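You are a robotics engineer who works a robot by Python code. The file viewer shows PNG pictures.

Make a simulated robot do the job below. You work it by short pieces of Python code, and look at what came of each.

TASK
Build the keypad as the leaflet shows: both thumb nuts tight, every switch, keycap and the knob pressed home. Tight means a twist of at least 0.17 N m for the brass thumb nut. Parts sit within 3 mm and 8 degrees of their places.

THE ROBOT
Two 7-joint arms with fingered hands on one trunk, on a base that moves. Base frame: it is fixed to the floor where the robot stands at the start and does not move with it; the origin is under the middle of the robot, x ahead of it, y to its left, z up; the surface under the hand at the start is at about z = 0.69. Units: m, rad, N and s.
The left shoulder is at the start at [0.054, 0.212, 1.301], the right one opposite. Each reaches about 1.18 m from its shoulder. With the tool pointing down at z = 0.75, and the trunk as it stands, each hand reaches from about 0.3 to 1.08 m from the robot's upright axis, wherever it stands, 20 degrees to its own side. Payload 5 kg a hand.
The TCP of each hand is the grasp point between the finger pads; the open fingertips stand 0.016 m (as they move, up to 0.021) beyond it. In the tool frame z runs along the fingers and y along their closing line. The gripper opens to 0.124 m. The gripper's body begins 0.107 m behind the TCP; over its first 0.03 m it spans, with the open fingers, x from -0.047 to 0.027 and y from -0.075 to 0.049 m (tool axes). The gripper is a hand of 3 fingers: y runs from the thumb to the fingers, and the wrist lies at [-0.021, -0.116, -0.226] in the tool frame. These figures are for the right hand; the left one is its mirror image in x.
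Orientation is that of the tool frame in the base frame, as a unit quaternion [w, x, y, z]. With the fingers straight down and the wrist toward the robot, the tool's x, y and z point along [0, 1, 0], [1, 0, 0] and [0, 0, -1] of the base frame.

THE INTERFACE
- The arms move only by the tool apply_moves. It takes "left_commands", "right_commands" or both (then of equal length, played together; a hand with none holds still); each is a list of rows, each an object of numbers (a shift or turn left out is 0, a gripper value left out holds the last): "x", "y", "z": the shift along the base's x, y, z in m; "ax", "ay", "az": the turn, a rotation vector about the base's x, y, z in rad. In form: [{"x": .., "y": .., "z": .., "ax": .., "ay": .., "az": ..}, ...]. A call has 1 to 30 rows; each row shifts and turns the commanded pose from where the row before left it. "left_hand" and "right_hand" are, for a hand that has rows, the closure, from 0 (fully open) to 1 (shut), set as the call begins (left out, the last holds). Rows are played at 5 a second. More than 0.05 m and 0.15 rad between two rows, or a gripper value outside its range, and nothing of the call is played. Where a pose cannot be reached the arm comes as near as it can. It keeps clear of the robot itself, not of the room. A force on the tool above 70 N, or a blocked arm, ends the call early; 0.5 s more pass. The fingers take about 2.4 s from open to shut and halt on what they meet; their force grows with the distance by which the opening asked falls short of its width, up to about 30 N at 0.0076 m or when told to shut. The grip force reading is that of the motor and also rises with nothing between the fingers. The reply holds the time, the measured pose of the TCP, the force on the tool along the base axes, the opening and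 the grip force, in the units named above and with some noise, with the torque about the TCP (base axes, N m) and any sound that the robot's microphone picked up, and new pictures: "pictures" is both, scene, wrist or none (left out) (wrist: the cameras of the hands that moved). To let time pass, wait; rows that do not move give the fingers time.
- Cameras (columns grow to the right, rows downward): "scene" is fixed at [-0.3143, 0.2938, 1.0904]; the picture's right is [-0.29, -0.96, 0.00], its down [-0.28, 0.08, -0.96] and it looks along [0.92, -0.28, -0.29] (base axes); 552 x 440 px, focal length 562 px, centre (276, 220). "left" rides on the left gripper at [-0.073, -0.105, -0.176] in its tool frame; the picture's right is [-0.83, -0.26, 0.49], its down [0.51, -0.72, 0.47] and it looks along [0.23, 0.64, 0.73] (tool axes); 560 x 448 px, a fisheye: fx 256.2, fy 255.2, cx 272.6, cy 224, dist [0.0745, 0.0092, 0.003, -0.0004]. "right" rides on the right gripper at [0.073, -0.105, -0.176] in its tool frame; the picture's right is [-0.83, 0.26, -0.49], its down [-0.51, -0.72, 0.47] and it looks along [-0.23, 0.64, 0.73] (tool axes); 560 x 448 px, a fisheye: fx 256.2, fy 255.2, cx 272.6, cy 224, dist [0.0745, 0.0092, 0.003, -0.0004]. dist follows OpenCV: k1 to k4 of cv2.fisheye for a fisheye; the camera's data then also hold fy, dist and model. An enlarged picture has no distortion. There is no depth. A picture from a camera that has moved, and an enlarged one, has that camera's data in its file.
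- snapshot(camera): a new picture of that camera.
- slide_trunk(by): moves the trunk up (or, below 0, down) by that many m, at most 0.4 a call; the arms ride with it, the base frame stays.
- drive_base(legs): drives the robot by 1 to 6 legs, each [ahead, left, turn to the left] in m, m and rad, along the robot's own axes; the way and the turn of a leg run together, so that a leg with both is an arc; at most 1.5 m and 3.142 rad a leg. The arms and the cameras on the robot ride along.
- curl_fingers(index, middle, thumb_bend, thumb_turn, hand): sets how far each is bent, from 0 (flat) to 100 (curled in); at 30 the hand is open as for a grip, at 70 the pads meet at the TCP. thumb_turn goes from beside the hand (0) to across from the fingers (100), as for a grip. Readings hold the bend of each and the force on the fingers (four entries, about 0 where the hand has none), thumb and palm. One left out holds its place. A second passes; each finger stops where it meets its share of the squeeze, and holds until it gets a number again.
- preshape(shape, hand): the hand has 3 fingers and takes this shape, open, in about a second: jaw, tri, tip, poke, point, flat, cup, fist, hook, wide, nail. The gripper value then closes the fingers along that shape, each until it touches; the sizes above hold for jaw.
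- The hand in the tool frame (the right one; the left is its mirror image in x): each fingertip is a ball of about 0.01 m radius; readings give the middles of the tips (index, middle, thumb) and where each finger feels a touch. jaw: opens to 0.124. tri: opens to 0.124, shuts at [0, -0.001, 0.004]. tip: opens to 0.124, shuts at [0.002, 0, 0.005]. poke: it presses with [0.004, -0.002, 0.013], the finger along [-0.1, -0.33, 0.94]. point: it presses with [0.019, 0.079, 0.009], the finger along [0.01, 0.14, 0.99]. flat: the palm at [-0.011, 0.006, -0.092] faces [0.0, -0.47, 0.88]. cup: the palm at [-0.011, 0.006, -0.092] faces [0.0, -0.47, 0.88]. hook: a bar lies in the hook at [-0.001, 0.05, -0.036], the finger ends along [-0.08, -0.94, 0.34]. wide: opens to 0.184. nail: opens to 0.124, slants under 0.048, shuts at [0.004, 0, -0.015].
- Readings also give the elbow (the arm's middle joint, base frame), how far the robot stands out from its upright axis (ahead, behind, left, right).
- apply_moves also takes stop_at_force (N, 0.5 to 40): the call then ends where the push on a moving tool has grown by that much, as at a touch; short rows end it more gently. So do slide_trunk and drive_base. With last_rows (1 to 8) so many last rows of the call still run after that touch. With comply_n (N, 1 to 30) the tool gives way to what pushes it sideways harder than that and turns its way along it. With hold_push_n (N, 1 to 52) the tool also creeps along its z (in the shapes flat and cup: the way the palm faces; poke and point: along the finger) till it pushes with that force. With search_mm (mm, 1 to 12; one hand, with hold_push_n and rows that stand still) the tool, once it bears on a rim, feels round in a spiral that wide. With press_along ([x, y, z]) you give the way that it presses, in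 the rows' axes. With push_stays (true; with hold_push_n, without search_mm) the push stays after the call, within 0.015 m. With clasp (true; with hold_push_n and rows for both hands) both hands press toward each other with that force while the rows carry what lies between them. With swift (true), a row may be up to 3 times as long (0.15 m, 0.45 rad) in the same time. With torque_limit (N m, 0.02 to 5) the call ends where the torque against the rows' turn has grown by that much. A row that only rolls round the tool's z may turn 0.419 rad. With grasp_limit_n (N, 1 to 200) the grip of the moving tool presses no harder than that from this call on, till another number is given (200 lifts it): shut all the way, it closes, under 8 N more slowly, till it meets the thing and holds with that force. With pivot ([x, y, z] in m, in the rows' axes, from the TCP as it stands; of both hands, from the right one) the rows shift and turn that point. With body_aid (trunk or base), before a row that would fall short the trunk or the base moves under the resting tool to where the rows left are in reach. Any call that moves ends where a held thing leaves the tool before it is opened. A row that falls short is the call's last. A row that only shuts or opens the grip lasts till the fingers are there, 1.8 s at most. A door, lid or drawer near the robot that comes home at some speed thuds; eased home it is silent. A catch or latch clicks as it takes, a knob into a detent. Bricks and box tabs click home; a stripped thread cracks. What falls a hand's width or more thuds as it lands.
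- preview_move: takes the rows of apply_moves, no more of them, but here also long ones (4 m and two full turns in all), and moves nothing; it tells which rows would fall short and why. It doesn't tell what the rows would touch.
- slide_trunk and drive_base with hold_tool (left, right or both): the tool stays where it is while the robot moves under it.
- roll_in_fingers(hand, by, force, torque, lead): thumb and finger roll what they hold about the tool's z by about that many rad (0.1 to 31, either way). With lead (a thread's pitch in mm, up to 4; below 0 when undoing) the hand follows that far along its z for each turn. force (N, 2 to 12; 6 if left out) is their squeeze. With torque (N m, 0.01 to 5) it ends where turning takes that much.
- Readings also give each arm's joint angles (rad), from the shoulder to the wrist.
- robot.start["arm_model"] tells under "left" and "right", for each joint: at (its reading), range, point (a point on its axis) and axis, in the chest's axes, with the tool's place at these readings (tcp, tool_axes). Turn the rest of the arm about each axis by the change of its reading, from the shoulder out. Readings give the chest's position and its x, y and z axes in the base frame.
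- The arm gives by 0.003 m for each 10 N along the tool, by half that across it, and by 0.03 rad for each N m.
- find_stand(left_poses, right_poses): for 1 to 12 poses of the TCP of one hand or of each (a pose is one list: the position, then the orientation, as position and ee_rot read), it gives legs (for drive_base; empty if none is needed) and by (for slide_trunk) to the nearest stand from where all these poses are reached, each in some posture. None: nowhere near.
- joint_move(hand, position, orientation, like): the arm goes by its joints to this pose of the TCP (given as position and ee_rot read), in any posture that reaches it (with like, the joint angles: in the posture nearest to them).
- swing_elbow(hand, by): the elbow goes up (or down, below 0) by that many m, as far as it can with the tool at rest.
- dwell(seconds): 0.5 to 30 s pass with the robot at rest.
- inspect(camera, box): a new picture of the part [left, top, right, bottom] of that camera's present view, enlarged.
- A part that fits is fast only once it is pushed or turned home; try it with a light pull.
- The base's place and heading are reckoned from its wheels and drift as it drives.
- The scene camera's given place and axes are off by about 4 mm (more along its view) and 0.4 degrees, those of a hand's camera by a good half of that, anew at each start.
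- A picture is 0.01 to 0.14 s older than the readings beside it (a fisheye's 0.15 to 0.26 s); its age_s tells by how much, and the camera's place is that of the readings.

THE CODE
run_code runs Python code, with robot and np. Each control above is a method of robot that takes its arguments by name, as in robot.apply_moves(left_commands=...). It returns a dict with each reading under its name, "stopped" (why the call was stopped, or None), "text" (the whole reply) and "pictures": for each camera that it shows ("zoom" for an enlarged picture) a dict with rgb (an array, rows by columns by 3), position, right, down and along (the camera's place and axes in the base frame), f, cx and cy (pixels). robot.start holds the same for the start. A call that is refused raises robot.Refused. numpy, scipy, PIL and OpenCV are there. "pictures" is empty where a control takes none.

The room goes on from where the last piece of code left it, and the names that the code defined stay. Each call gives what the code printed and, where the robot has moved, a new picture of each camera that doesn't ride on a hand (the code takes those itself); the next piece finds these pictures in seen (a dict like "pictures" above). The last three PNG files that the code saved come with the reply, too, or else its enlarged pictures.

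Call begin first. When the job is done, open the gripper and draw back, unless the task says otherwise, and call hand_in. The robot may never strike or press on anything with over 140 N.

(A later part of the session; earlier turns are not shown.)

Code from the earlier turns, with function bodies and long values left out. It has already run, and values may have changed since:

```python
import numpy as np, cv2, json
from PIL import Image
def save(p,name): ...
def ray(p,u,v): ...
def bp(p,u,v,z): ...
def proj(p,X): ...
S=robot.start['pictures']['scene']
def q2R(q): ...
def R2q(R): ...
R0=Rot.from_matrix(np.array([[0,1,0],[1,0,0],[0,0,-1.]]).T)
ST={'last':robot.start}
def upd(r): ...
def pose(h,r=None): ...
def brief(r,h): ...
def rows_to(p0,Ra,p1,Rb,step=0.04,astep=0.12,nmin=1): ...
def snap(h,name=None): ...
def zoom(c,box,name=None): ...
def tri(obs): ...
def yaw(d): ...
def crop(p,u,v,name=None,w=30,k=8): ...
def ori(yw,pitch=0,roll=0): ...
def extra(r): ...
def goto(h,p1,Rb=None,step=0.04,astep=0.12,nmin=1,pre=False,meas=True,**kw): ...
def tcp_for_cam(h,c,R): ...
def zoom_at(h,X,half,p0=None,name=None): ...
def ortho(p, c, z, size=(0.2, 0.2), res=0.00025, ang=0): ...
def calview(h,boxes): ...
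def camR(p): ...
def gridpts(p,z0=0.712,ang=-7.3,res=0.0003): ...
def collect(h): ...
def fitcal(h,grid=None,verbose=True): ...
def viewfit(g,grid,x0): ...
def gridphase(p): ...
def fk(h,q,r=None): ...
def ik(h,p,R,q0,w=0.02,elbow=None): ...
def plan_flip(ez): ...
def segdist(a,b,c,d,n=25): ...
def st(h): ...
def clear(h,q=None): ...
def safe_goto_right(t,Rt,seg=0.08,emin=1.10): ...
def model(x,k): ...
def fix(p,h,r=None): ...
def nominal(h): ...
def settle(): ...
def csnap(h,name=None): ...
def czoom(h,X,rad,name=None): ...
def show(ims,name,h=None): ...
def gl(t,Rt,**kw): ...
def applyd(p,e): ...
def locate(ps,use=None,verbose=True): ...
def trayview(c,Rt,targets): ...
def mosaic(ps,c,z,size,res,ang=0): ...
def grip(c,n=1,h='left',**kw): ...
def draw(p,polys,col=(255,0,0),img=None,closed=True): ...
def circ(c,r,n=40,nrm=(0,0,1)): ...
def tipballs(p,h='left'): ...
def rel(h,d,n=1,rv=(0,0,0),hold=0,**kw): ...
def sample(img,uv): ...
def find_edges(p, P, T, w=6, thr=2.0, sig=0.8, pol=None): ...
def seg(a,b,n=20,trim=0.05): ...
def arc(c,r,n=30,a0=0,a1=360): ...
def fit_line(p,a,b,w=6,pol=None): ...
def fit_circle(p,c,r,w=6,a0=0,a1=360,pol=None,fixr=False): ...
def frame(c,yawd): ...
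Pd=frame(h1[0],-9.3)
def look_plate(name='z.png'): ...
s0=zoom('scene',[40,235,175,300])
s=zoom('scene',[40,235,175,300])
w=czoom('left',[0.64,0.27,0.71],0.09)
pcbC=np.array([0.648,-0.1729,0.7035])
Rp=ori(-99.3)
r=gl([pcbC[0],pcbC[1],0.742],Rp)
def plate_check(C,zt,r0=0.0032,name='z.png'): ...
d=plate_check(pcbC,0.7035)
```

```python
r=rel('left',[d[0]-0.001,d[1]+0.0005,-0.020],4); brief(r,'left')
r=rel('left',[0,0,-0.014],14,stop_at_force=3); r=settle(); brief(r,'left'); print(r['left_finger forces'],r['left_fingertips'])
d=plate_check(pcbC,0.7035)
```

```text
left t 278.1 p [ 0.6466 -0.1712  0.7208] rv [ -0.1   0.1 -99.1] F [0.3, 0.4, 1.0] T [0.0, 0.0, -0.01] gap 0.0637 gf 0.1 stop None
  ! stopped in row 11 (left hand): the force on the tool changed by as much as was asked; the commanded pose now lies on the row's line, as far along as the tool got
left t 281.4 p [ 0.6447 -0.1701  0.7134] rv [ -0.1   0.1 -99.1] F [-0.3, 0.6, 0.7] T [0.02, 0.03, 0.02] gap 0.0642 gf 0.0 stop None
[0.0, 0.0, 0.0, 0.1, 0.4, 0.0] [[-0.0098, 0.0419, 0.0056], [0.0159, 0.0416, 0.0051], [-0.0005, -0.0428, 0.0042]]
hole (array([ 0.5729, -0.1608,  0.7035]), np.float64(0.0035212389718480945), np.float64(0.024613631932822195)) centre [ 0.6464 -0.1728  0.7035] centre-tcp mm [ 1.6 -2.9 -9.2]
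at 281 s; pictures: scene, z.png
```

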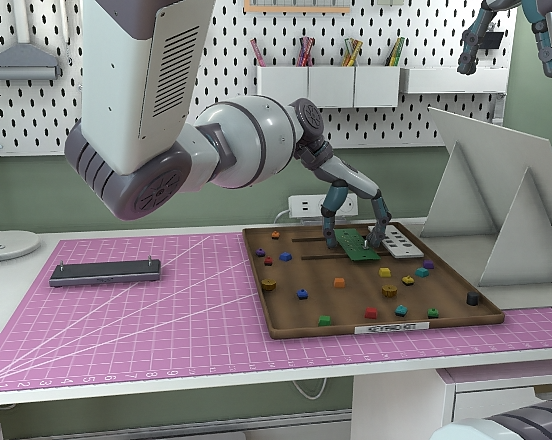

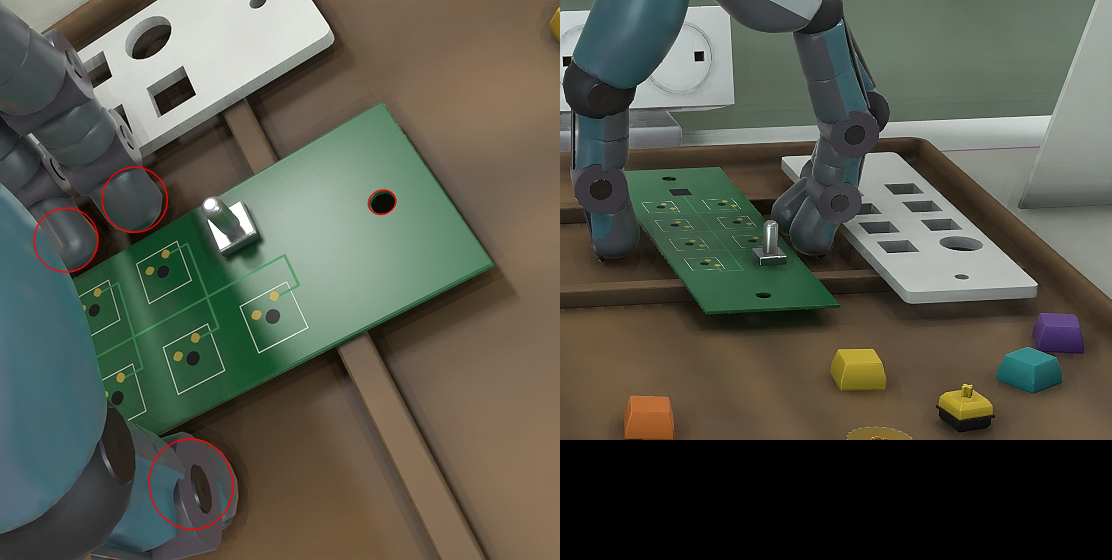

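```python
rel('left',[0,-0.001,-0.0007],1,hold=1)
r=grip(0.75,3,grasp_limit_n=8); r=settle(); brief(r,'left'); print(r['left_finger forces'],r['left_fingertips'])
g0=czoom('left',pcbC+[-0.04,0,0],0.07); h0=fit_circle(g0,[0.5729,-0.1608,0.7035],0.0034,w=14); hT=g0['Rt'].inv().apply(h0[0]-g0['tcp']); print(h0,hT)
r=rel('left',[0,0,0.02],5); r=settle(); brief(r,'left'); print(r['left_finger forces'],r['left_fingertips'])
g1=czoom('left',pcbC+[-0.04,0,0.02],0.07); s=zoom('scene',[320,195,410,265])
X=g1['tcp']+g1['Rt'].apply(hT); h1=fit_circle(g1,X,0.0034,w=10); print(h1,(h1[0]-X)*1000)
Pd=frame(h1[0],-9.3)
print(fit_line(g1,Pd(-10,-28,0),Pd(25,-28,0)),fit_line(g1,Pd(-10,28,0),Pd(60,28,0)),fit_line(g1,Pd(-14,-26,0),Pd(-14,26,0)))
print(np.degrees((g1['Rt']*R0.inv()).as_rotvec()))
show([g0,g1,s],'z.png')
```

```text
left t 283.7 p [ 0.6446 -0.1721  0.7133] rv [ -0.1   0.1 -99.1] F [0.3, -0.6, 3.8] T [0.0, -0.03, 0.02] gap 0.0504 gf 8.2 stop None
[4.8, 3.2, 0.1, 0.1, 7.9, 0.0] [[-0.0081, 0.033, 0.005], [0.0163, 0.0329, 0.0056], [0.0008, -0.0372, 0.0029]]
(array([ 0.5722, -0.1612,  0.7035]), np.float64(0.003518902266965064), np.float64(0.023731862397625026)) [-0.0734  0.0011  0.0094]
  ! stopped in row 5 (left hand): the held thing left the tool; the commanded pose is now the measured one
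left t 285.4 p [ 0.6446 -0.1723  0.7228] rv [ -0.1   0.1 -99.1] F [-0.5, -0.5, 0.7] T [0.0, -0.01, -0.03] gap 0.0293 gf 0.2 stop None
[0.2, 0.1, 0.0, 0.0, 0.1, 0.0] [[-0.0083, 0.0251, 0.0046], [0.016, 0.025, 0.0049], [-0.0001, -0.0276, 0.0039]]
Traceback (most recent call last):
  File "code63", line 7, in <module>
    X=g1['tcp']+g1['Rt'].apply(hT); h1=fit_circle(g1,X,0.0034,w=10); print(h1,(h1[0]-X)*1000)
                                       ~~~~~~~~~~^^^^^^^^^^^^^^^^^^
  File "code56", line 29, in fit_circle
    P,T=arc(c,r,48,a0,a1); uv,n,ok=find_edges(p,P,T,ww,pol=pol); X=np.array([bp(p,u,v,c[2]) for u,v in uv[ok]])[:,:2]
                                                                   ~~~~~~~~~~~~~~~~~~~~~~~~~~~~~~~~~~~~~~~~~~~~^^^^^^
IndexError: too many indices for array: array is 1-dimensional, but 2 were indexed
at 285 s; pictures: scene, 450_zoom.png, 453_zoom.png, 454_zoom.png
```

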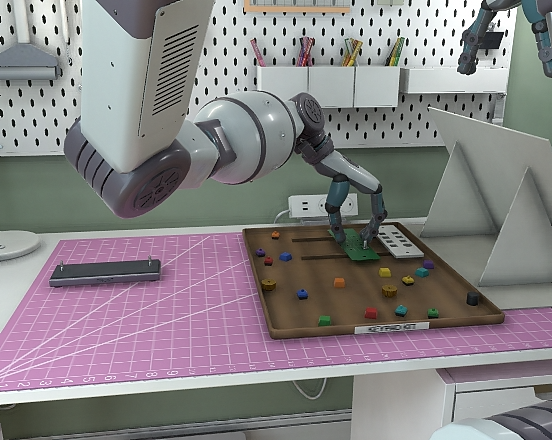

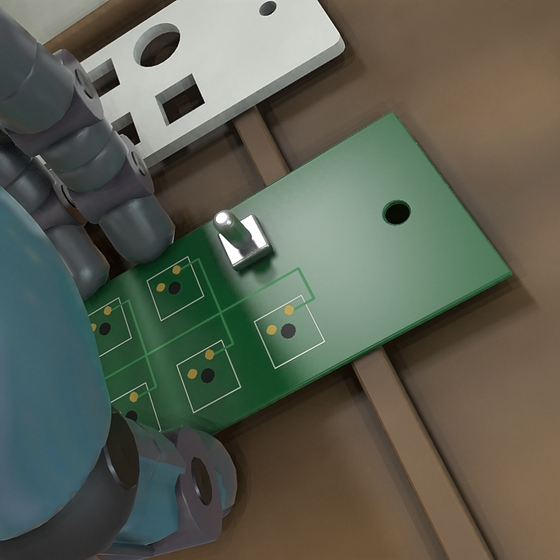

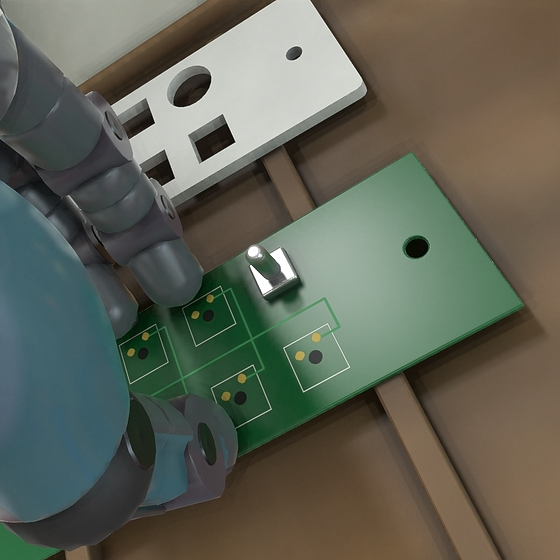

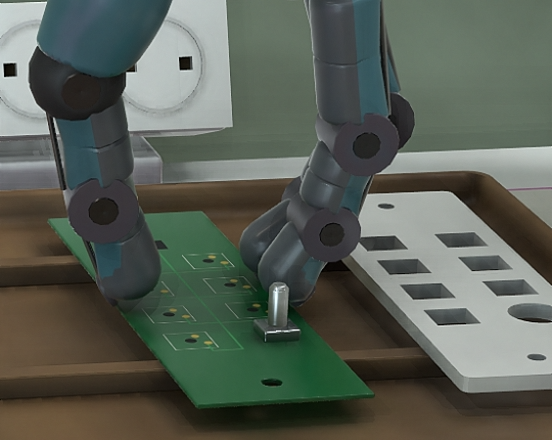

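```python
rel('left',[0,0,0.012],3); grip(0.485,2); r=settle(); brief(r,'left')
d=plate_check(pcbC,0.7035)
r=rel('left',[d[0]-0.001,d[1]-0.001,-0.014],4); brief(r,'left')
r=rel('left',[0,0,-0.012],12,stop_at_force=3); r=settle(); brief(r,'left'); print(r['left_finger forces'],r['left_fingertips'])
s0=zoom('scene',[328,215,388,263])
r=rel('left',[0,0,0],5,hold_push_n=7); r=settle(); brief(r,'left'); print(r['left_finger forces'],r['left_fingertips'])
s1=zoom('scene',[328,215,388,263])
b=czoom('left',pcbC+[-0.01,-0.03,0],0.03)
show([s0,s1,draw(b,tipballs(b))],'z.png')
```

```text
left t 288.3 p [ 0.6435 -0.1714  0.7354] rv [ -0.1   0.1 -99.1] F [-0.3, -0.1, 0.2] T [0.0, -0.03, -0.03] gap 0.0602 gf 0.1 stop None
hole (array([ 0.5721, -0.1599,  0.7035]), np.float64(0.003514683803116794), np.float64(0.015691305119140426)) centre [ 0.6456 -0.1719  0.7035] centre-tcp mm [  1.5  -1.1 -31.2]
left t 289.5 p [ 0.6428 -0.1744  0.7214] rv [ -0.1   0.1 -99.1] F [-0.7, -0.1, 0.5] T [-0.01, -0.01, -0.03] gap 0.0602 gf 0.1 stop None
  ! stopped in row 10 (left hand): the force on the tool changed by as much as was asked; the commanded pose now lies on the row's line, as far along as the tool got
left t 292.5 p [ 0.6446 -0.1749  0.7134] rv [ -0.1   0.1 -99.1] F [0.3, -0.5, -0.4] T [0.01, 0.04, -0.02] gap 0.0608 gf 0.0 stop None
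[0.2, 0.1, 0.0, 0.0, 0.0, 0.1] [[-0.0079, 0.0413, 0.0057], [0.0168, 0.041, 0.005], [-0.0001, -0.0416, 0.0043]]
left t 294.2 p [ 0.6464 -0.1744  0.7135] rv [ -0.2   0.  -99.1] F [1.0, 0.7, 7.7] T [0.0, 0.04, 0.06] gap 0.064 gf 0.1 stop None
[3.0, 0.5, 0.0, 0.0, 4.0, 0.1] [[-0.0092, 0.0406, 0.0043], [0.016, 0.0417, 0.0053], [0.0001, -0.0422, 0.0043]]
at 294 s; pictures: scene, z.png
```

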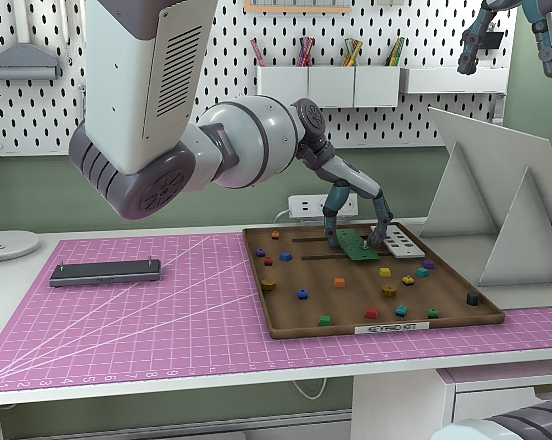

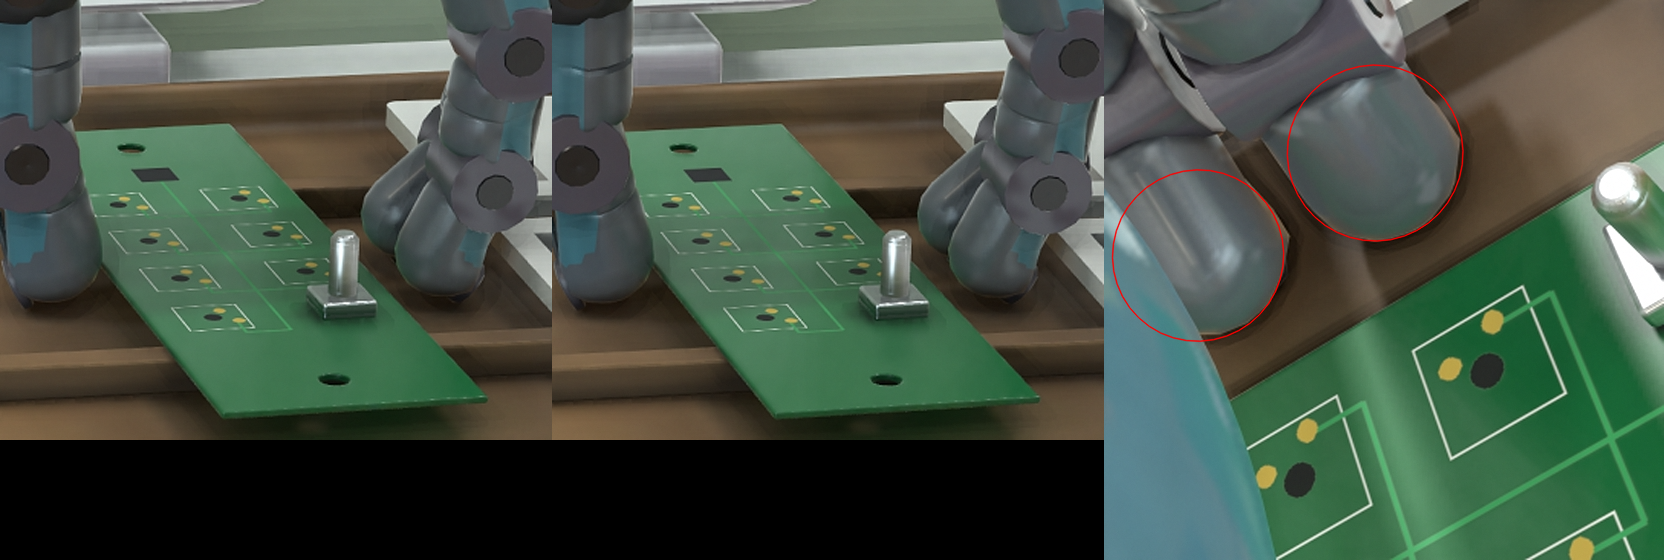

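```python
rel('left',[0,0,0.02],4); rel('left',[0,0,0.03],2)
upd(robot.preshape(shape='nail',hand='left'))
ims=[]
for c in (0.5,0.56,0.62):
    grip(c); r=settle(); print(c,r['left_finger_gap'],r['left_fingertips'])
    u,v=proj(S,pose('left')[0])[0]
    ims.append(zoom('scene',[u-35,v-32,u+35,v+24]))
brief(r,'left'); show(ims,'z.png')
```

```text
0.5 0.0623 [[-0.0005, 0.0398, -0.0031], [0.0131, -0.0037, -0.0556], [-0.0011, -0.042, -0.0046]]
0.56 0.0541 [[-0.0017, 0.0369, -0.0087], [0.0131, -0.0043, -0.0563], [-0.0004, -0.0387, -0.011]]
0.62 0.0469 [[-0.0034, 0.032, -0.0148], [0.0128, -0.0046, -0.0575], [-0.003, -0.0337, -0.0166]]
left t 302.9 p [ 0.6437 -0.1744  0.7592] rv [ -0.1   0.1 -99.1] F [0.2, -0.1, -1.0] T [-0.02, 0.0, -0.04] gap 0.0469 gf 0.1 stop None
at 303 s; pictures: scene, z.png
```

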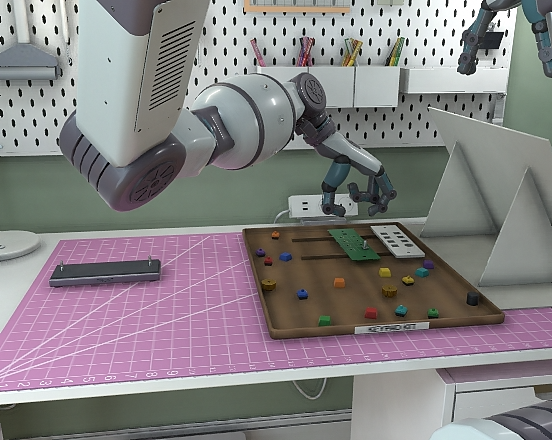

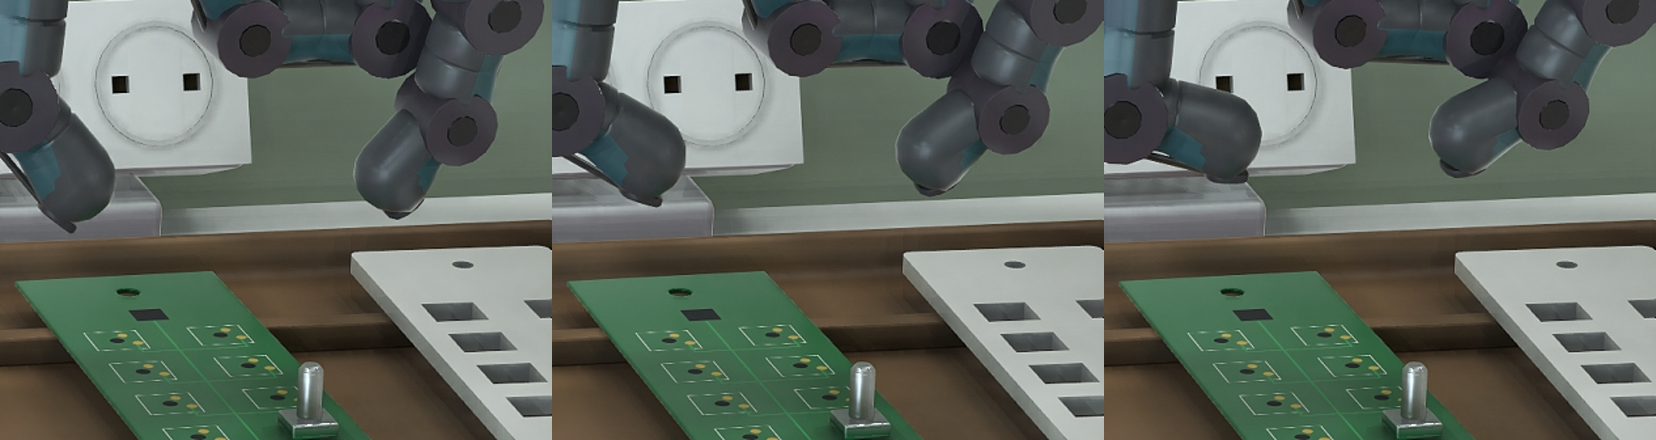

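```python
upd(robot.preshape(shape='tip',hand='left')); grip(0.8)
sh=np.array([0.6075,-0.1797,0.7202]); Rs=ori(12)
goto('left',[sh[0],sh[1],0.765],Rs,pre=True)
q=np.array(ST['last']['left_joint angles'])
qq=ik('left',np.array([0.652,0.264,0.75]),ori(103),np.array([0.6,0.6,-0.4,2.0,0.0,-1.2,2.2])); print(qq,fk('left',qq)[0][[3,5,7]])
r=gl([sh[0],sh[1]+0.02,0.765],ori(-30)); r=gl([sh[0],sh[1],0.755],Rs); settle(); st('left')
a=czoom('left',sh-[0,0,0.01],0.05); s=zoom('scene',[330,200,410,264])
show([draw(a,tipballs(a)+[circ(sh,0.003)]),s],'z.png')
```

```text
every row is in reach
left fingertips at the last pose, as now bent (base frame): [[0.632, -0.176, 0.76], [0.602, -0.167, 0.821], [0.587, -0.184, 0.761]]
[ 1.2707  0.6555 -1.3242  1.6112  0.7756 -2.0071  2.6888] [[0.3735 0.4759 1.0609]
 [0.6572 0.1465 0.9756]
 [0.652  0.264  0.75  ]]
left t 312.3 p [ 0.6078 -0.1807  0.7542] rv [ 0.4  0.4 11.9] F [-0.5, 0.5, -1.0] T [0.0, 0.0, 0.0] gap 0.0255 gf 0.0 stop None
   elbow [0.2504, 0.1724, 0.8676] [0.747, -0.026, -0.929, 1.667, -0.288, -1.641, 1.08] {'stand': [0.16, 0.16], 'lampR': [0.43, 0.43], 'lampL': [0.49, 0.49]}
at 312 s; pictures: scene, z.png
```

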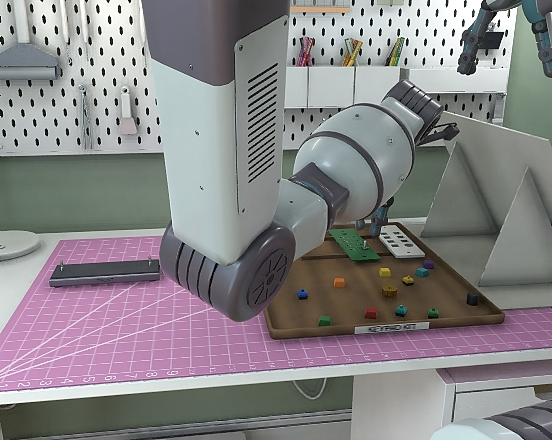

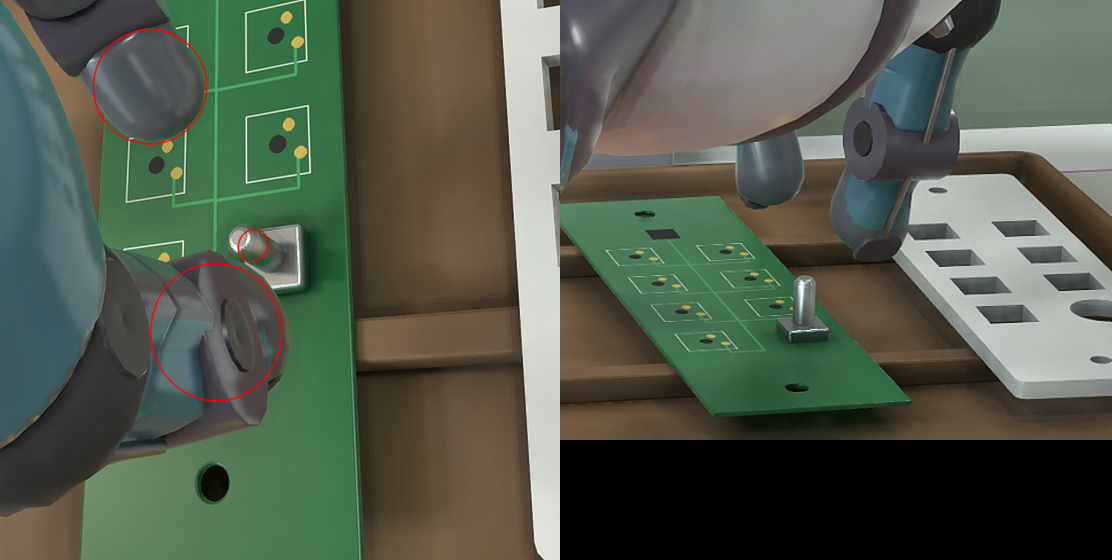

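```python
for yw in (103,92,82):
  for ez in (0.95,1.1,1.2,1.3):
    qq=ik('left',np.array([0.652,0.264,0.74]),ori(yw),np.array([1.2,0.6,-1.3,1.7,0.6,-1.6,2.4]),elbow=ez,w=0.003); P,Rq=fk('left',qq); print(yw,ez,qq.round(2),P[3].round(2),np.linalg.norm(P[7]-[0.652,0.264,0.74]).round(4))
hc=fit_circle(a,bp(a,212,483,0.7035),0.0034); print(hc)
print(bp(a,243,241,0.7202),bp(a,243,241,0.722), frame(hc[0],-9.3)(38.3,-14,0))
print(bp(a,277,143,0.7035),bp(a,276,35,0.7035),bp(a,157,165,0.7035))
```

```text
103 0.95 [ 1.23  0.64 -1.28  1.6   0.73 -2.01  2.66] [0.37 0.47 1.05] 0.0012
103 1.1 [ 1.4   0.67 -1.53  1.6   0.91 -1.9   2.78] [0.4  0.48 1.1 ] 0.0
103 1.2 [ 1.72  0.61 -2.    1.6   1.2  -1.66  2.92] [0.45 0.46 1.2 ] 0.0
103 1.3 [ 2.    0.43 -2.46  1.6   1.49 -1.34  2.99] [0.5  0.39 1.3 ] 0.0
92 0.95 [ 1.12  0.65 -1.15  1.66  0.53 -2.01  2.42] [0.34 0.47 1.02] 0.001
92 1.1 [ 1.39  0.69 -1.54  1.66  0.8  -1.86  2.63] [0.39 0.49 1.1 ] 0.0
92 1.2 [ 1.72  0.64 -2.01  1.66  1.07 -1.64  2.8 ] [0.44 0.47 1.2 ] 0.0
92 1.3 [ 2.    0.46 -2.45  1.66  1.34 -1.34  2.91] [0.49 0.4  1.3 ] 0.0
82 0.95 [ 0.92  0.59 -0.89  1.71  0.24 -2.01  2.1 ] [0.29 0.45 0.96] 0.0003
82 1.1 [ 1.38  0.72 -1.55  1.71  0.71 -1.82  2.49] [0.38 0.5  1.1 ] 0.0
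82 1.2 [ 1.72  0.67 -2.01  1.71  0.96 -1.61  2.68] [0.44 0.48 1.2 ] 0.0
82 1.3 [ 2.    0.48 -2.45  1.71  1.2  -1.32  2.83] [0.49 0.41 1.3 ] 0.0
(array([ 0.5729, -0.1581,  0.7035]), np.float64(0.003470001811265885), np.float64(0.049207741802682115))
[ 0.6088 -0.1778  0.7202] [ 0.6081 -0.1787  0.722 ] [ 0.6085 -0.1781  0.7035]
[ 0.6337 -0.1806  0.7035] [ 0.6577 -0.184   0.7035] [ 0.6372 -0.1527  0.7035]
at 312 s; pictures: none, as the robot has not moved
```

```python
upd(robot.swing_elbow(hand='left',by=0.15)); settle(); st('left')
a=czoom('left',sh-[0,0,0.01],0.05); hc=fit_circle(a,[0.5729,-0.1581,0.7035],0.0034,w=14); sh=frame(hc[0],-9.3)(38.4,-14,16.7)
d=sh-(a['tcp']+a['Rt'].apply([-0.0015,0,0])); print(sh,d)
r=rel('left',[d[0],d[1],-0.022],4,hold=1); brief(r,'left')
r=rel('left',[0,0,-0.016],16,stop_at_force=2); r=settle(); brief(r,'left'); print(r['left_finger forces'],r['left_fingertips'])
a=czoom('left',sh-[0,0,0.01],0.05); s=zoom('scene',[330,205,410,269])
print(a['Rt'].inv().apply(bp(a,*proj(a,sh)[0],0.7202)-a['tcp']))
show([draw(a,tipballs(a)+[circ(sh,0.003)]),s],'z.png')
```

```text
left t 314.9 p [ 0.6081 -0.1809  0.7544] rv [ 0.2  0.2 11.8] F [0.0, 0.3, -0.4] T [0.03, 0.01, -0.01] gap 0.0255 gf 0.1 stop None
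   elbow [0.4284, 0.2544, 1.0103] [1.269, 0.164, -1.532, 1.669, 0.272, -1.646, 1.679] {'stand': [0.16, 0.16], 'lampR': [0.43, 0.43], 'lampL': [0.41, 0.49]}
[ 0.6088 -0.1791  0.7202] [ 0.0004  0.0028 -0.0341]
left t 316.2 p [ 0.608  -0.1757  0.7316] rv [ 0.4  0.2 11.9] F [0.0, -0.6, 0.4] T [0.0, 0.01, 0.03] gap 0.0255 gf 0.1 stop None
  ! stopped in row 11 (left hand): the force on the tool changed by as much as was asked; the commanded pose now lies on the row's line, as far along as the tool got
left t 319.5 p [ 0.6085 -0.177   0.724 ] rv [ 0.2  0.2 11.8] F [0.6, -0.7, -0.4] T [0.02, 0.02, -0.03] gap 0.0259 gf 0.1 stop None
[0.6, 0.0, 0.0, 0.1, 0.0, 0.0] [[-0.0018, 0.0215, 0.0049], [0.0133, -0.005, -0.056], [-0.0004, -0.0245, 0.0041]]
[-0.0022 -0.0004  0.0031]
at 320 s; pictures: scene, z.png
```

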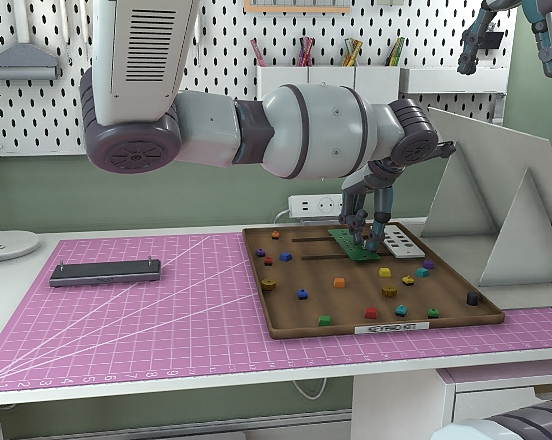

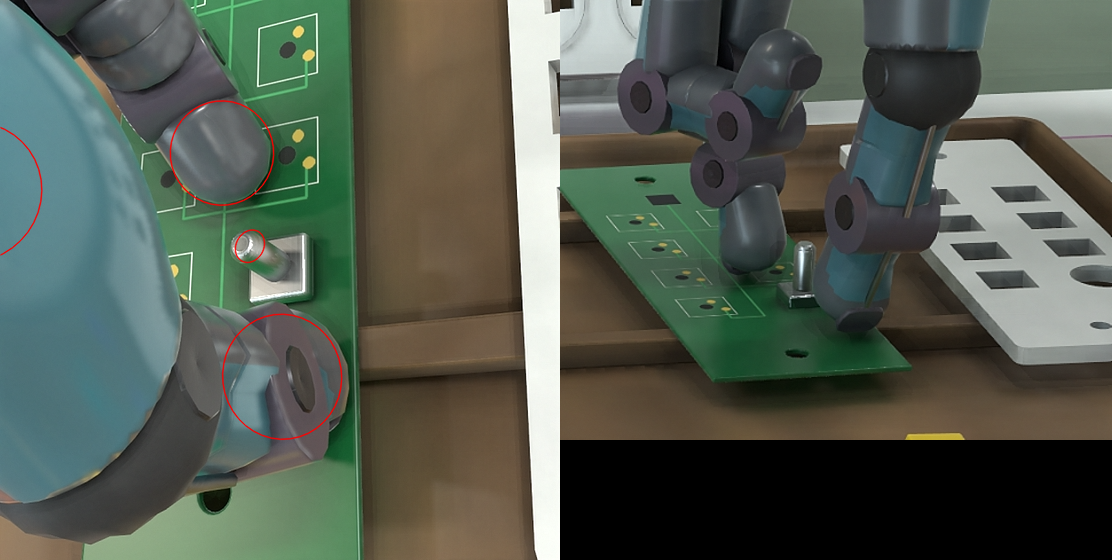

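```python
rel('left',[0,0,-0.0003],1)
r=grip(1.0,4,grasp_limit_n=15); r=settle(); brief(r,'left'); print(r['left_finger forces'],r['left_fingertips'])
g0=czoom('left',sh+[0.015,0,-0.017],0.075); s0=zoom('scene',[325,210,405,274])
r=rel('left',[0,0,0.007],7); r=settle(); brief(r,'left'); print(r['left_finger forces'],r['left_fingertips'])
g1=czoom('left',sh+[0.015,0,-0.010],0.075); s1=zoom('scene',[325,210,405,274])
r=upd(robot.dwell(seconds=5)); s2=zoom('scene',[325,210,405,274]); brief(r,'left')
show([g0,g1],'z.png'); show([s0,s1,s2],'z2.png')
```

```text
left t 322.7 p [ 0.6082 -0.176   0.7236] rv [ 0.2  0.2 11.8] F [-0.7, 0.4, -0.1] T [0.0, -0.02, 0.04] gap 0.0002 gf 15.3 stop None
[0.0, 0.0, 0.0, 0.0, 0.1, 0.0] [[-0.0057, 0.0029, 0.0049], [0.0134, -0.0038, -0.0703], [0.0016, -0.0085, 0.0039]]
left t 324.8 p [ 0.6078 -0.1761  0.7307] rv [ 0.2  0.2 11.8] F [-0.4, -1.3, 0.7] T [-0.02, -0.01, 0.01] gap 0.0002 gf 14.7 stop None
[0.0, 0.1, 0.1, 0.1, 0.0, 0.1] [[-0.0059, 0.0022, 0.0047], [0.013, -0.0032, -0.0712], [0.0017, -0.0063, 0.0024]]
left t 329.8 p [ 0.6077 -0.1762  0.7307] rv [ 0.2  0.2 11.8] F [0.5, -0.9, 0.7] T [0.04, 0.0, -0.01] gap 0.0002 gf 14.5 stop None
at 330 s; pictures: scene, z.png, z2.png
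```

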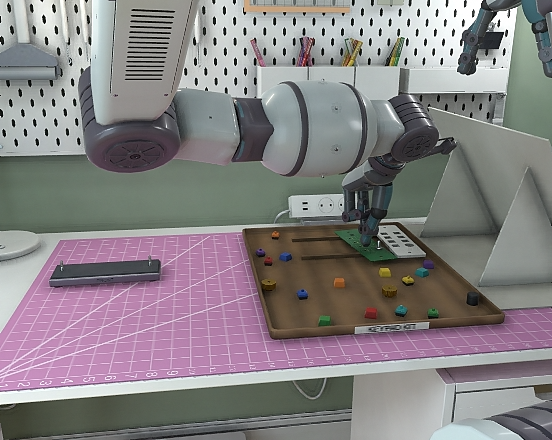

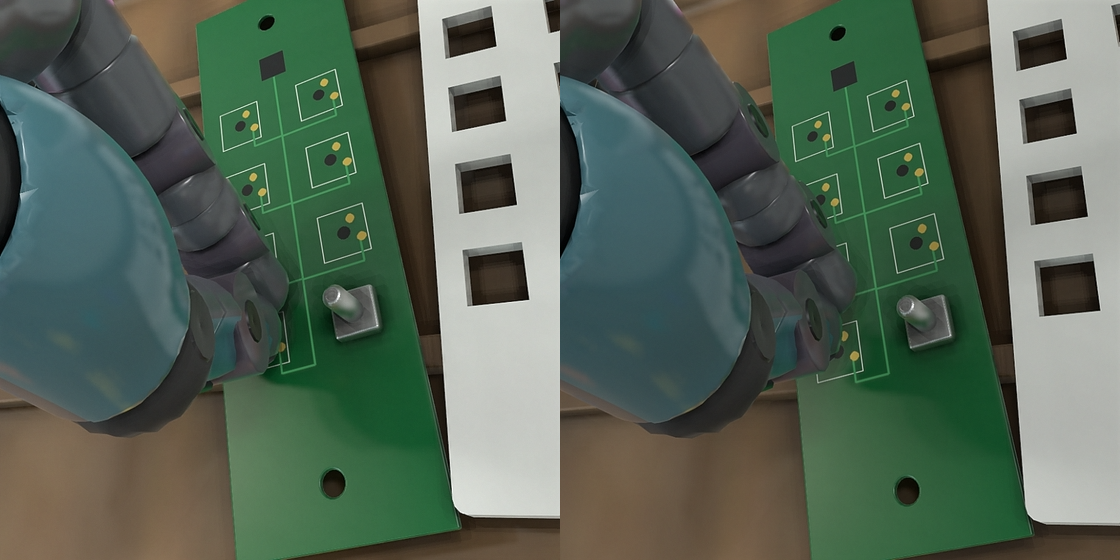

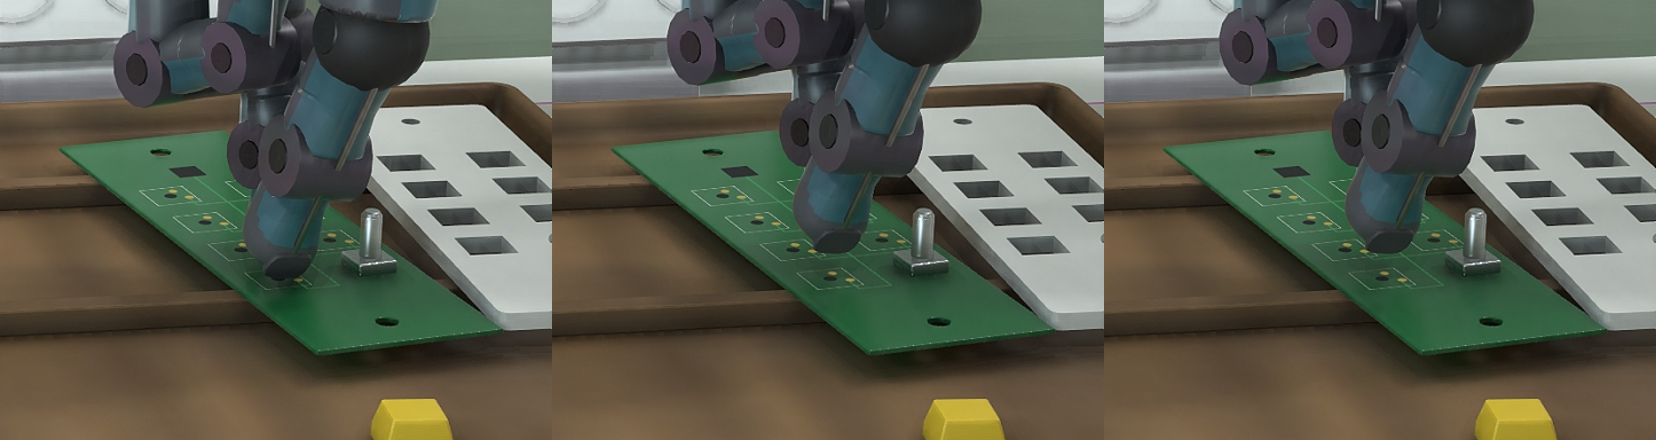

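```python
rel('left',[0,0,0.04],4); grip(0.5)
gl([0.63,-0.14,0.80],ori(-40)); upd(robot.preshape(shape='jaw',hand='left')); grip(0.485)
Rt=ori(-85); gl(tcp_for_cam('left',[0.56,-0.03,0.99],Rt),Rt); settle(); st('left')
V=[czoom('left',[0.66,-0.17,0.703],0.12),czoom('left',[0.57,-0.12,0.703],0.1),czoom('left',[0.63,-0.03,0.703],0.08)]
Image.fromarray(mosaic(V,[0.61,-0.13],0.7035,(0.32,0.36),0.0004)).save('z.png')
```

```text
left t 342.4 p [ 0.642  -0.1285  0.8144] rv [ -0.2  -0.2 -85.1] F [-0.7, 0.0, -1.0] T [0.0, 0.0, 0.02] gap 0.0629 gf 0.0 stop None
   elbow [0.4235, 0.3694, 1.0431] [1.304, 0.407, -1.265, 1.609, 1.267, -1.014, -0.457] {'stand': [0.36, 0.27], 'lampR': [0.49, 0.49], 'lampL': [0.3, 0.3]}
at 342 s; pictures: scene, z.png
```

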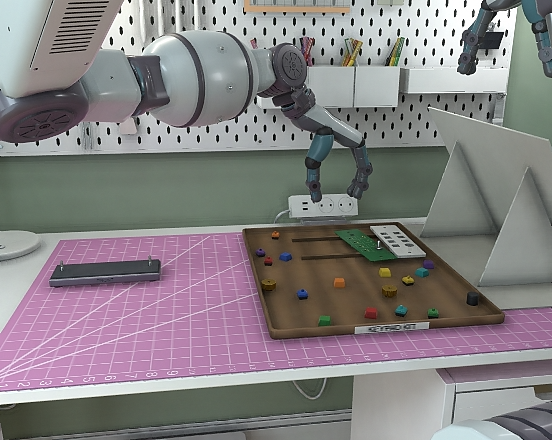

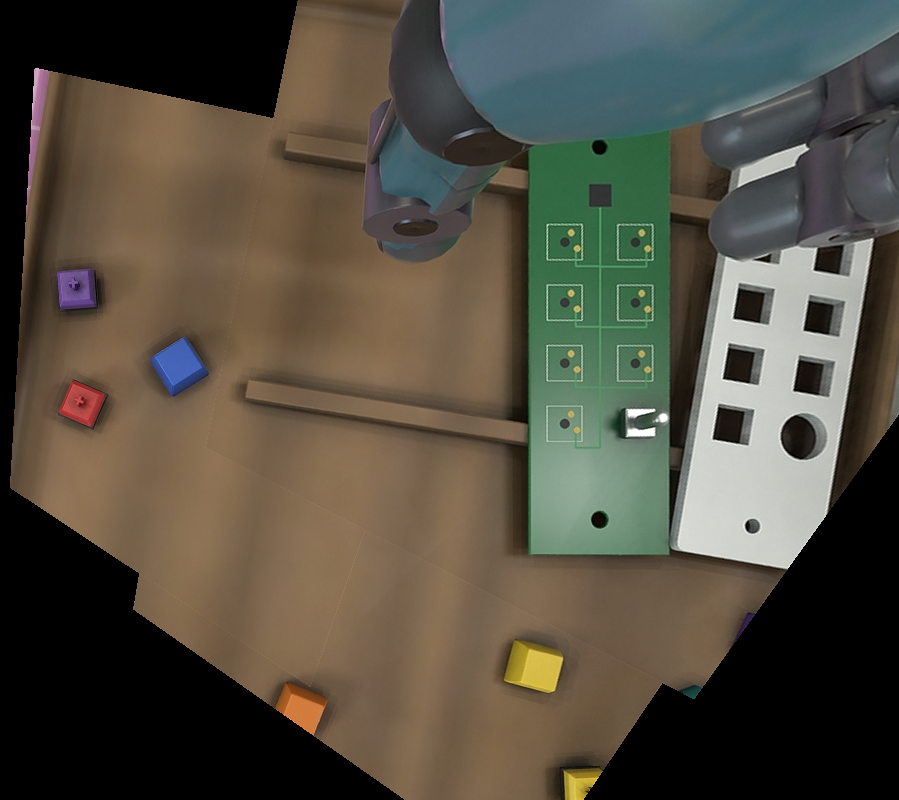

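```python
Rt=ori(-90)
gl([0.5973,-0.1708,0.77],Rt); r=goto('left',[0.5973,-0.1708,0.742],Rt,step=0.01); settle(); st('left')
a=czoom('left',[0.59,-0.19,0.705],0.05); hc=fit_circle(a,[0.562,-0.1898,0.7035],0.0034,w=14); sh=frame(hc[0],0)(38.4,-14,16.7)
d=sh+[0,-0.009,0]-(a['tcp']+a['Rt'].apply([0.0035,0.042,0])); print(hc,sh,d)
r=rel('left',[d[0],d[1],0.7245-a['tcp'][2]],12,stop_at_force=2); r=settle(); brief(r,'left')
b=czoom('left',[0.59,-0.19,0.705],0.05)
show([draw(a,tipballs(a)+[circ(sh,0.003)]),draw(b,tipballs(b)+[circ(sh,0.003)])],'z.png')
```

```text
left t 344.9 p [ 0.5979 -0.1742  0.7433] rv [ -0.1   0.1 -90.1] F [0.2, 0.2, -0.7] T [-0.03, 0.0, 0.01] gap 0.0629 gf 0.0 stop None
   elbow [0.4115, 0.3341, 1.0046] [1.227, 0.328, -1.323, 1.548, 1.218, -0.958, -0.532] {'stand': [0.3, 0.26], 'lampR': [0.5, 0.5], 'lampL': [0.37, 0.39]}
(array([ 0.563 , -0.1903,  0.7035]), np.float64(0.003561058278280381), np.float64(0.022324297241584426)) [ 0.6014 -0.2043  0.7202] [-0.0004  0.0017 -0.0224]
left t 348.1 p [ 0.5971 -0.1726  0.726 ] rv [ -0.1   0.1 -90.1] F [-0.2, 0.1, -0.2] T [-0.01, -0.04, -0.02] gap 0.0629 gf 0.2 stop None
at 348 s; pictures: scene, z.png
```

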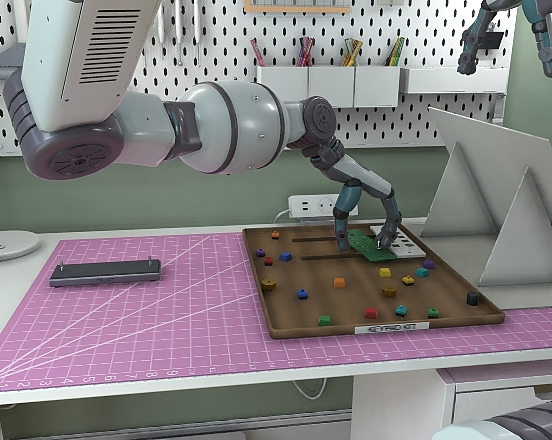

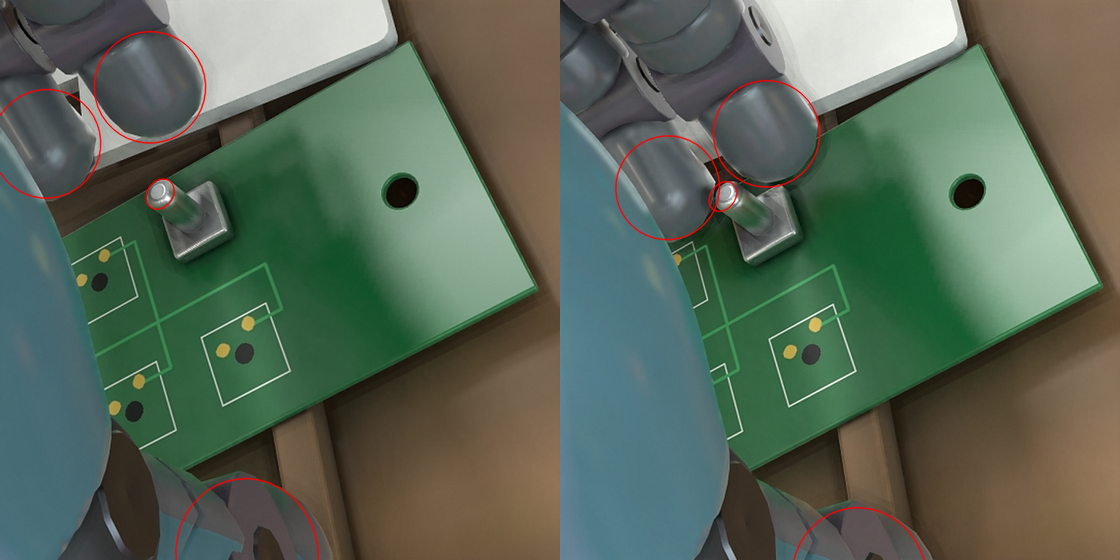

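```python
r=rel('left',[0.001,0,-0.0018],2,stop_at_force=2); brief(r,'left')
r=rel('left',[0.002,0.025,0],12,stop_at_force=4); r=settle(); brief(r,'left')
b=czoom('left',[0.60,-0.17,0.705],0.07)
rel('left',[0,-0.004,0],2); rel('left',[0,0,0.03],3)
Rt=ori(-85); gl(tcp_for_cam('left',[0.58,-0.03,0.97],Rt),Rt); settle()
V=[czoom('left',[0.66,-0.17,0.703],0.12),czoom('left',[0.57,-0.12,0.703],0.1)]
show([b,mosaic(V,[0.63,-0.17],0.7035,(0.224,0.28),0.0004)],'z.png')
```

```text
left t 348.9 p [ 0.5979 -0.1725  0.7233] rv [ -0.1   0.1 -90.1] F [-0.1, -0.1, -0.9] T [0.02, 0.0, -0.01] gap 0.0629 gf 0.1 stop None
left t 352.2 p [ 0.6007 -0.1461  0.724 ] rv [ -0.1   0.1 -90.1] F [-0.3, 0.4, -0.2] T [-0.01, 0.01, 0.01] gap 0.0629 gf 0.1 stop None
at 356 s; pictures: scene, z.png
```

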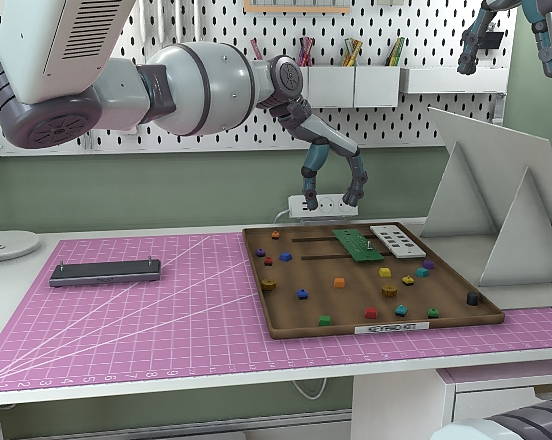

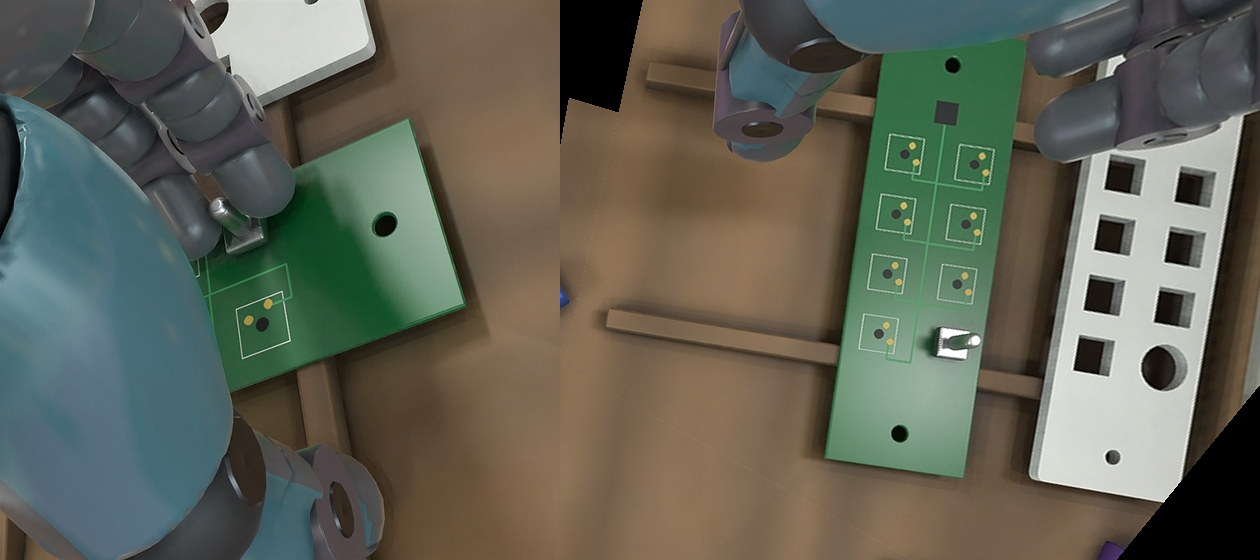

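```python
def pcb_pose(p,N0,yw,zt=0.7035):
    hc=fit_circle(p,[N0[0],N0[1],zt],0.0034,w=14); Pd=frame(hc[0],yw)
    l=fit_line(p,Pd(-10,28,0),Pd(55,28,0),w=12); return hc[0],l[0]
Rp=ori(-98.2)
gl([0.662,-0.179,0.78],Rp); r=goto('left',[0.662,-0.179,0.735],Rp,step=0.015); settle(); st('left')
a=czoom('left',[0.61,-0.165,0.7035],0.07); N,yw=pcb_pose(a,[0.5684,-0.1656],-8.2); G=frame(N,yw)(94.5,0.7,0); d=G-a['tcp']; print(N,yw,d)
r=rel('left',[d[0],d[1],-0.013],3,hold=1); r=rel('left',[0,0,-0.012],12,stop_at_force=2); r=settle(); brief(r,'left'); print(r['left_finger forces'])
rel('left',[0,0,0.0005],1)
r=grip(0.62,3,grasp_limit_n=3); r=settle(); brief(r,'left'); print(r['left_finger forces'],r['left_fingertips'])
b=czoom('left',[0.61,-0.165,0.7035],0.07); s=zoom('scene',[315,205,405,277])
show([draw(a,tipballs(a)),b,s],'z.png')
```

```text
left t 358.4 p [ 0.6646 -0.1798  0.7326] rv [ -0.1   0.3 -98.6] F [0.3, 0.1, -0.1] T [0.02, 0.0, -0.04] gap 0.0629 gf 0.1 stop None
   elbow [0.437, 0.2813, 1.0201] [1.278, 0.211, -1.283, 1.258, 1.415, -1.037, -0.897] {'stand': [0.3, 0.26], 'lampR': [0.5, 0.5], 'lampL': [0.35, 0.4]}
[ 0.5684 -0.1665  0.7035] -8.086673489390403 [-0.0028  0.0011 -0.0294]
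  ! stopped in row 12 (left hand): the force on the tool changed by as much as was asked; the commanded pose now lies on the row's line, as far along as the tool got
left t 362.8 p [ 0.6618 -0.1772  0.7135] rv [ -0.1   0.3 -98.6] F [-0.4, 0.9, -0.2] T [-0.01, 0.03, -0.02] gap 0.0632 gf 0.0 stop None
[0.2, 0.3, 0.0, 0.0, 0.1, 0.1]
left t 364.8 p [ 0.6618 -0.1772  0.7139] rv [ -0.1   0.3 -98.6] F [0.8, 1.2, 0.5] T [0.03, -0.04, 0.0] gap 0.0508 gf 2.4 stop None
[1.7, 0.9, 0.0, 0.0, 2.7, 0.0] [[-0.0078, 0.0359, 0.0054], [0.0168, 0.0364, 0.005], [0.0001, -0.0373, 0.0041]]
at 365 s; pictures: scene, z.png
```

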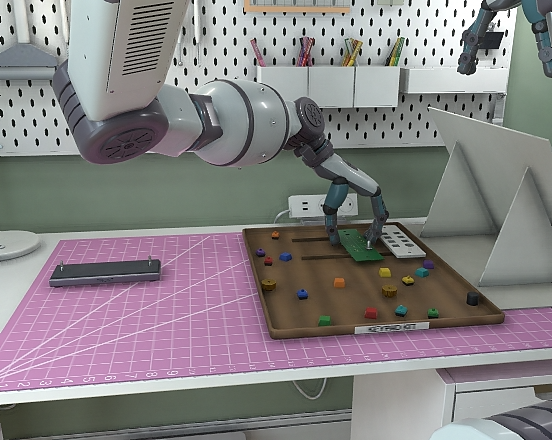

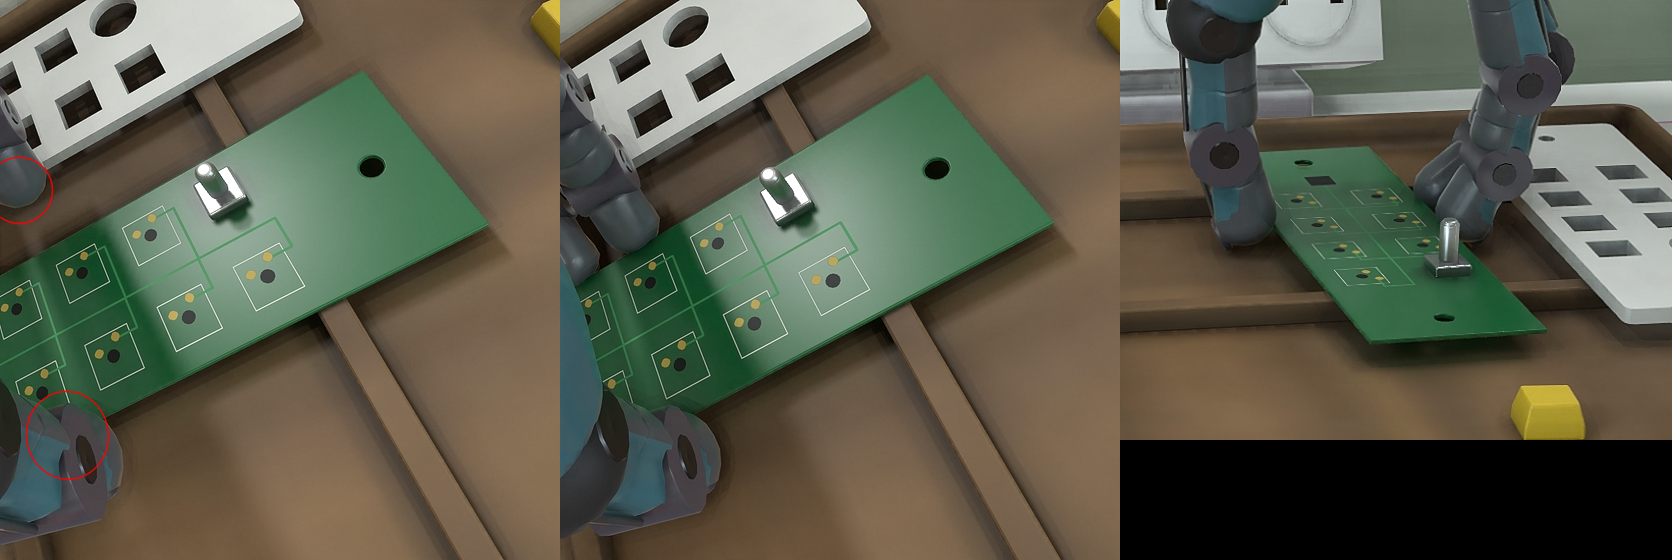

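```python
uR=np.array([0.162,0.987,0]); uL=np.array([0.987,-0.162,0])
r=rel('left',uR*0.07,14,stop_at_force=6); brief(r,'left')
r=rel('left',-uL*0.028,8,stop_at_force=6); r=settle(); brief(r,'left'); print(r['left_finger forces'])
b=czoom('left',[0.59,-0.10,0.7035],0.08); s=zoom('scene',[285,210,375,282])
N,yw=pcb_pose(b,N+uR*0.07-uL*0.028,-8.2); print(N,yw,b['tcp'])
show([b,s,ortho(b,[0.59,-0.10],0.7035,(0.168,0.168),0.0003,-9.3)],'z.png')
```

```text
left t 368.0 p [ 0.6727 -0.1097  0.7135] rv [ -0.1   0.3 -98.5] F [-0.9, -0.4, 4.3] T [0.01, 0.01, 0.01] gap 0.0507 gf 3.2 stop None
left t 370.7 p [ 0.6452 -0.1046  0.7137] rv [ -0.1   0.3 -98.6] F [1.3, -0.2, 2.9] T [-0.03, 0.02, 0.0] gap 0.0512 gf 2.9 stop None
[2.7, 1.5, 0.1, 0.1, 3.0, 0.0]
[ 0.5521 -0.0916  0.7035] -7.950568561725154 [ 0.645  -0.1043  0.7129]
at 371 s; pictures: scene, z.png
```

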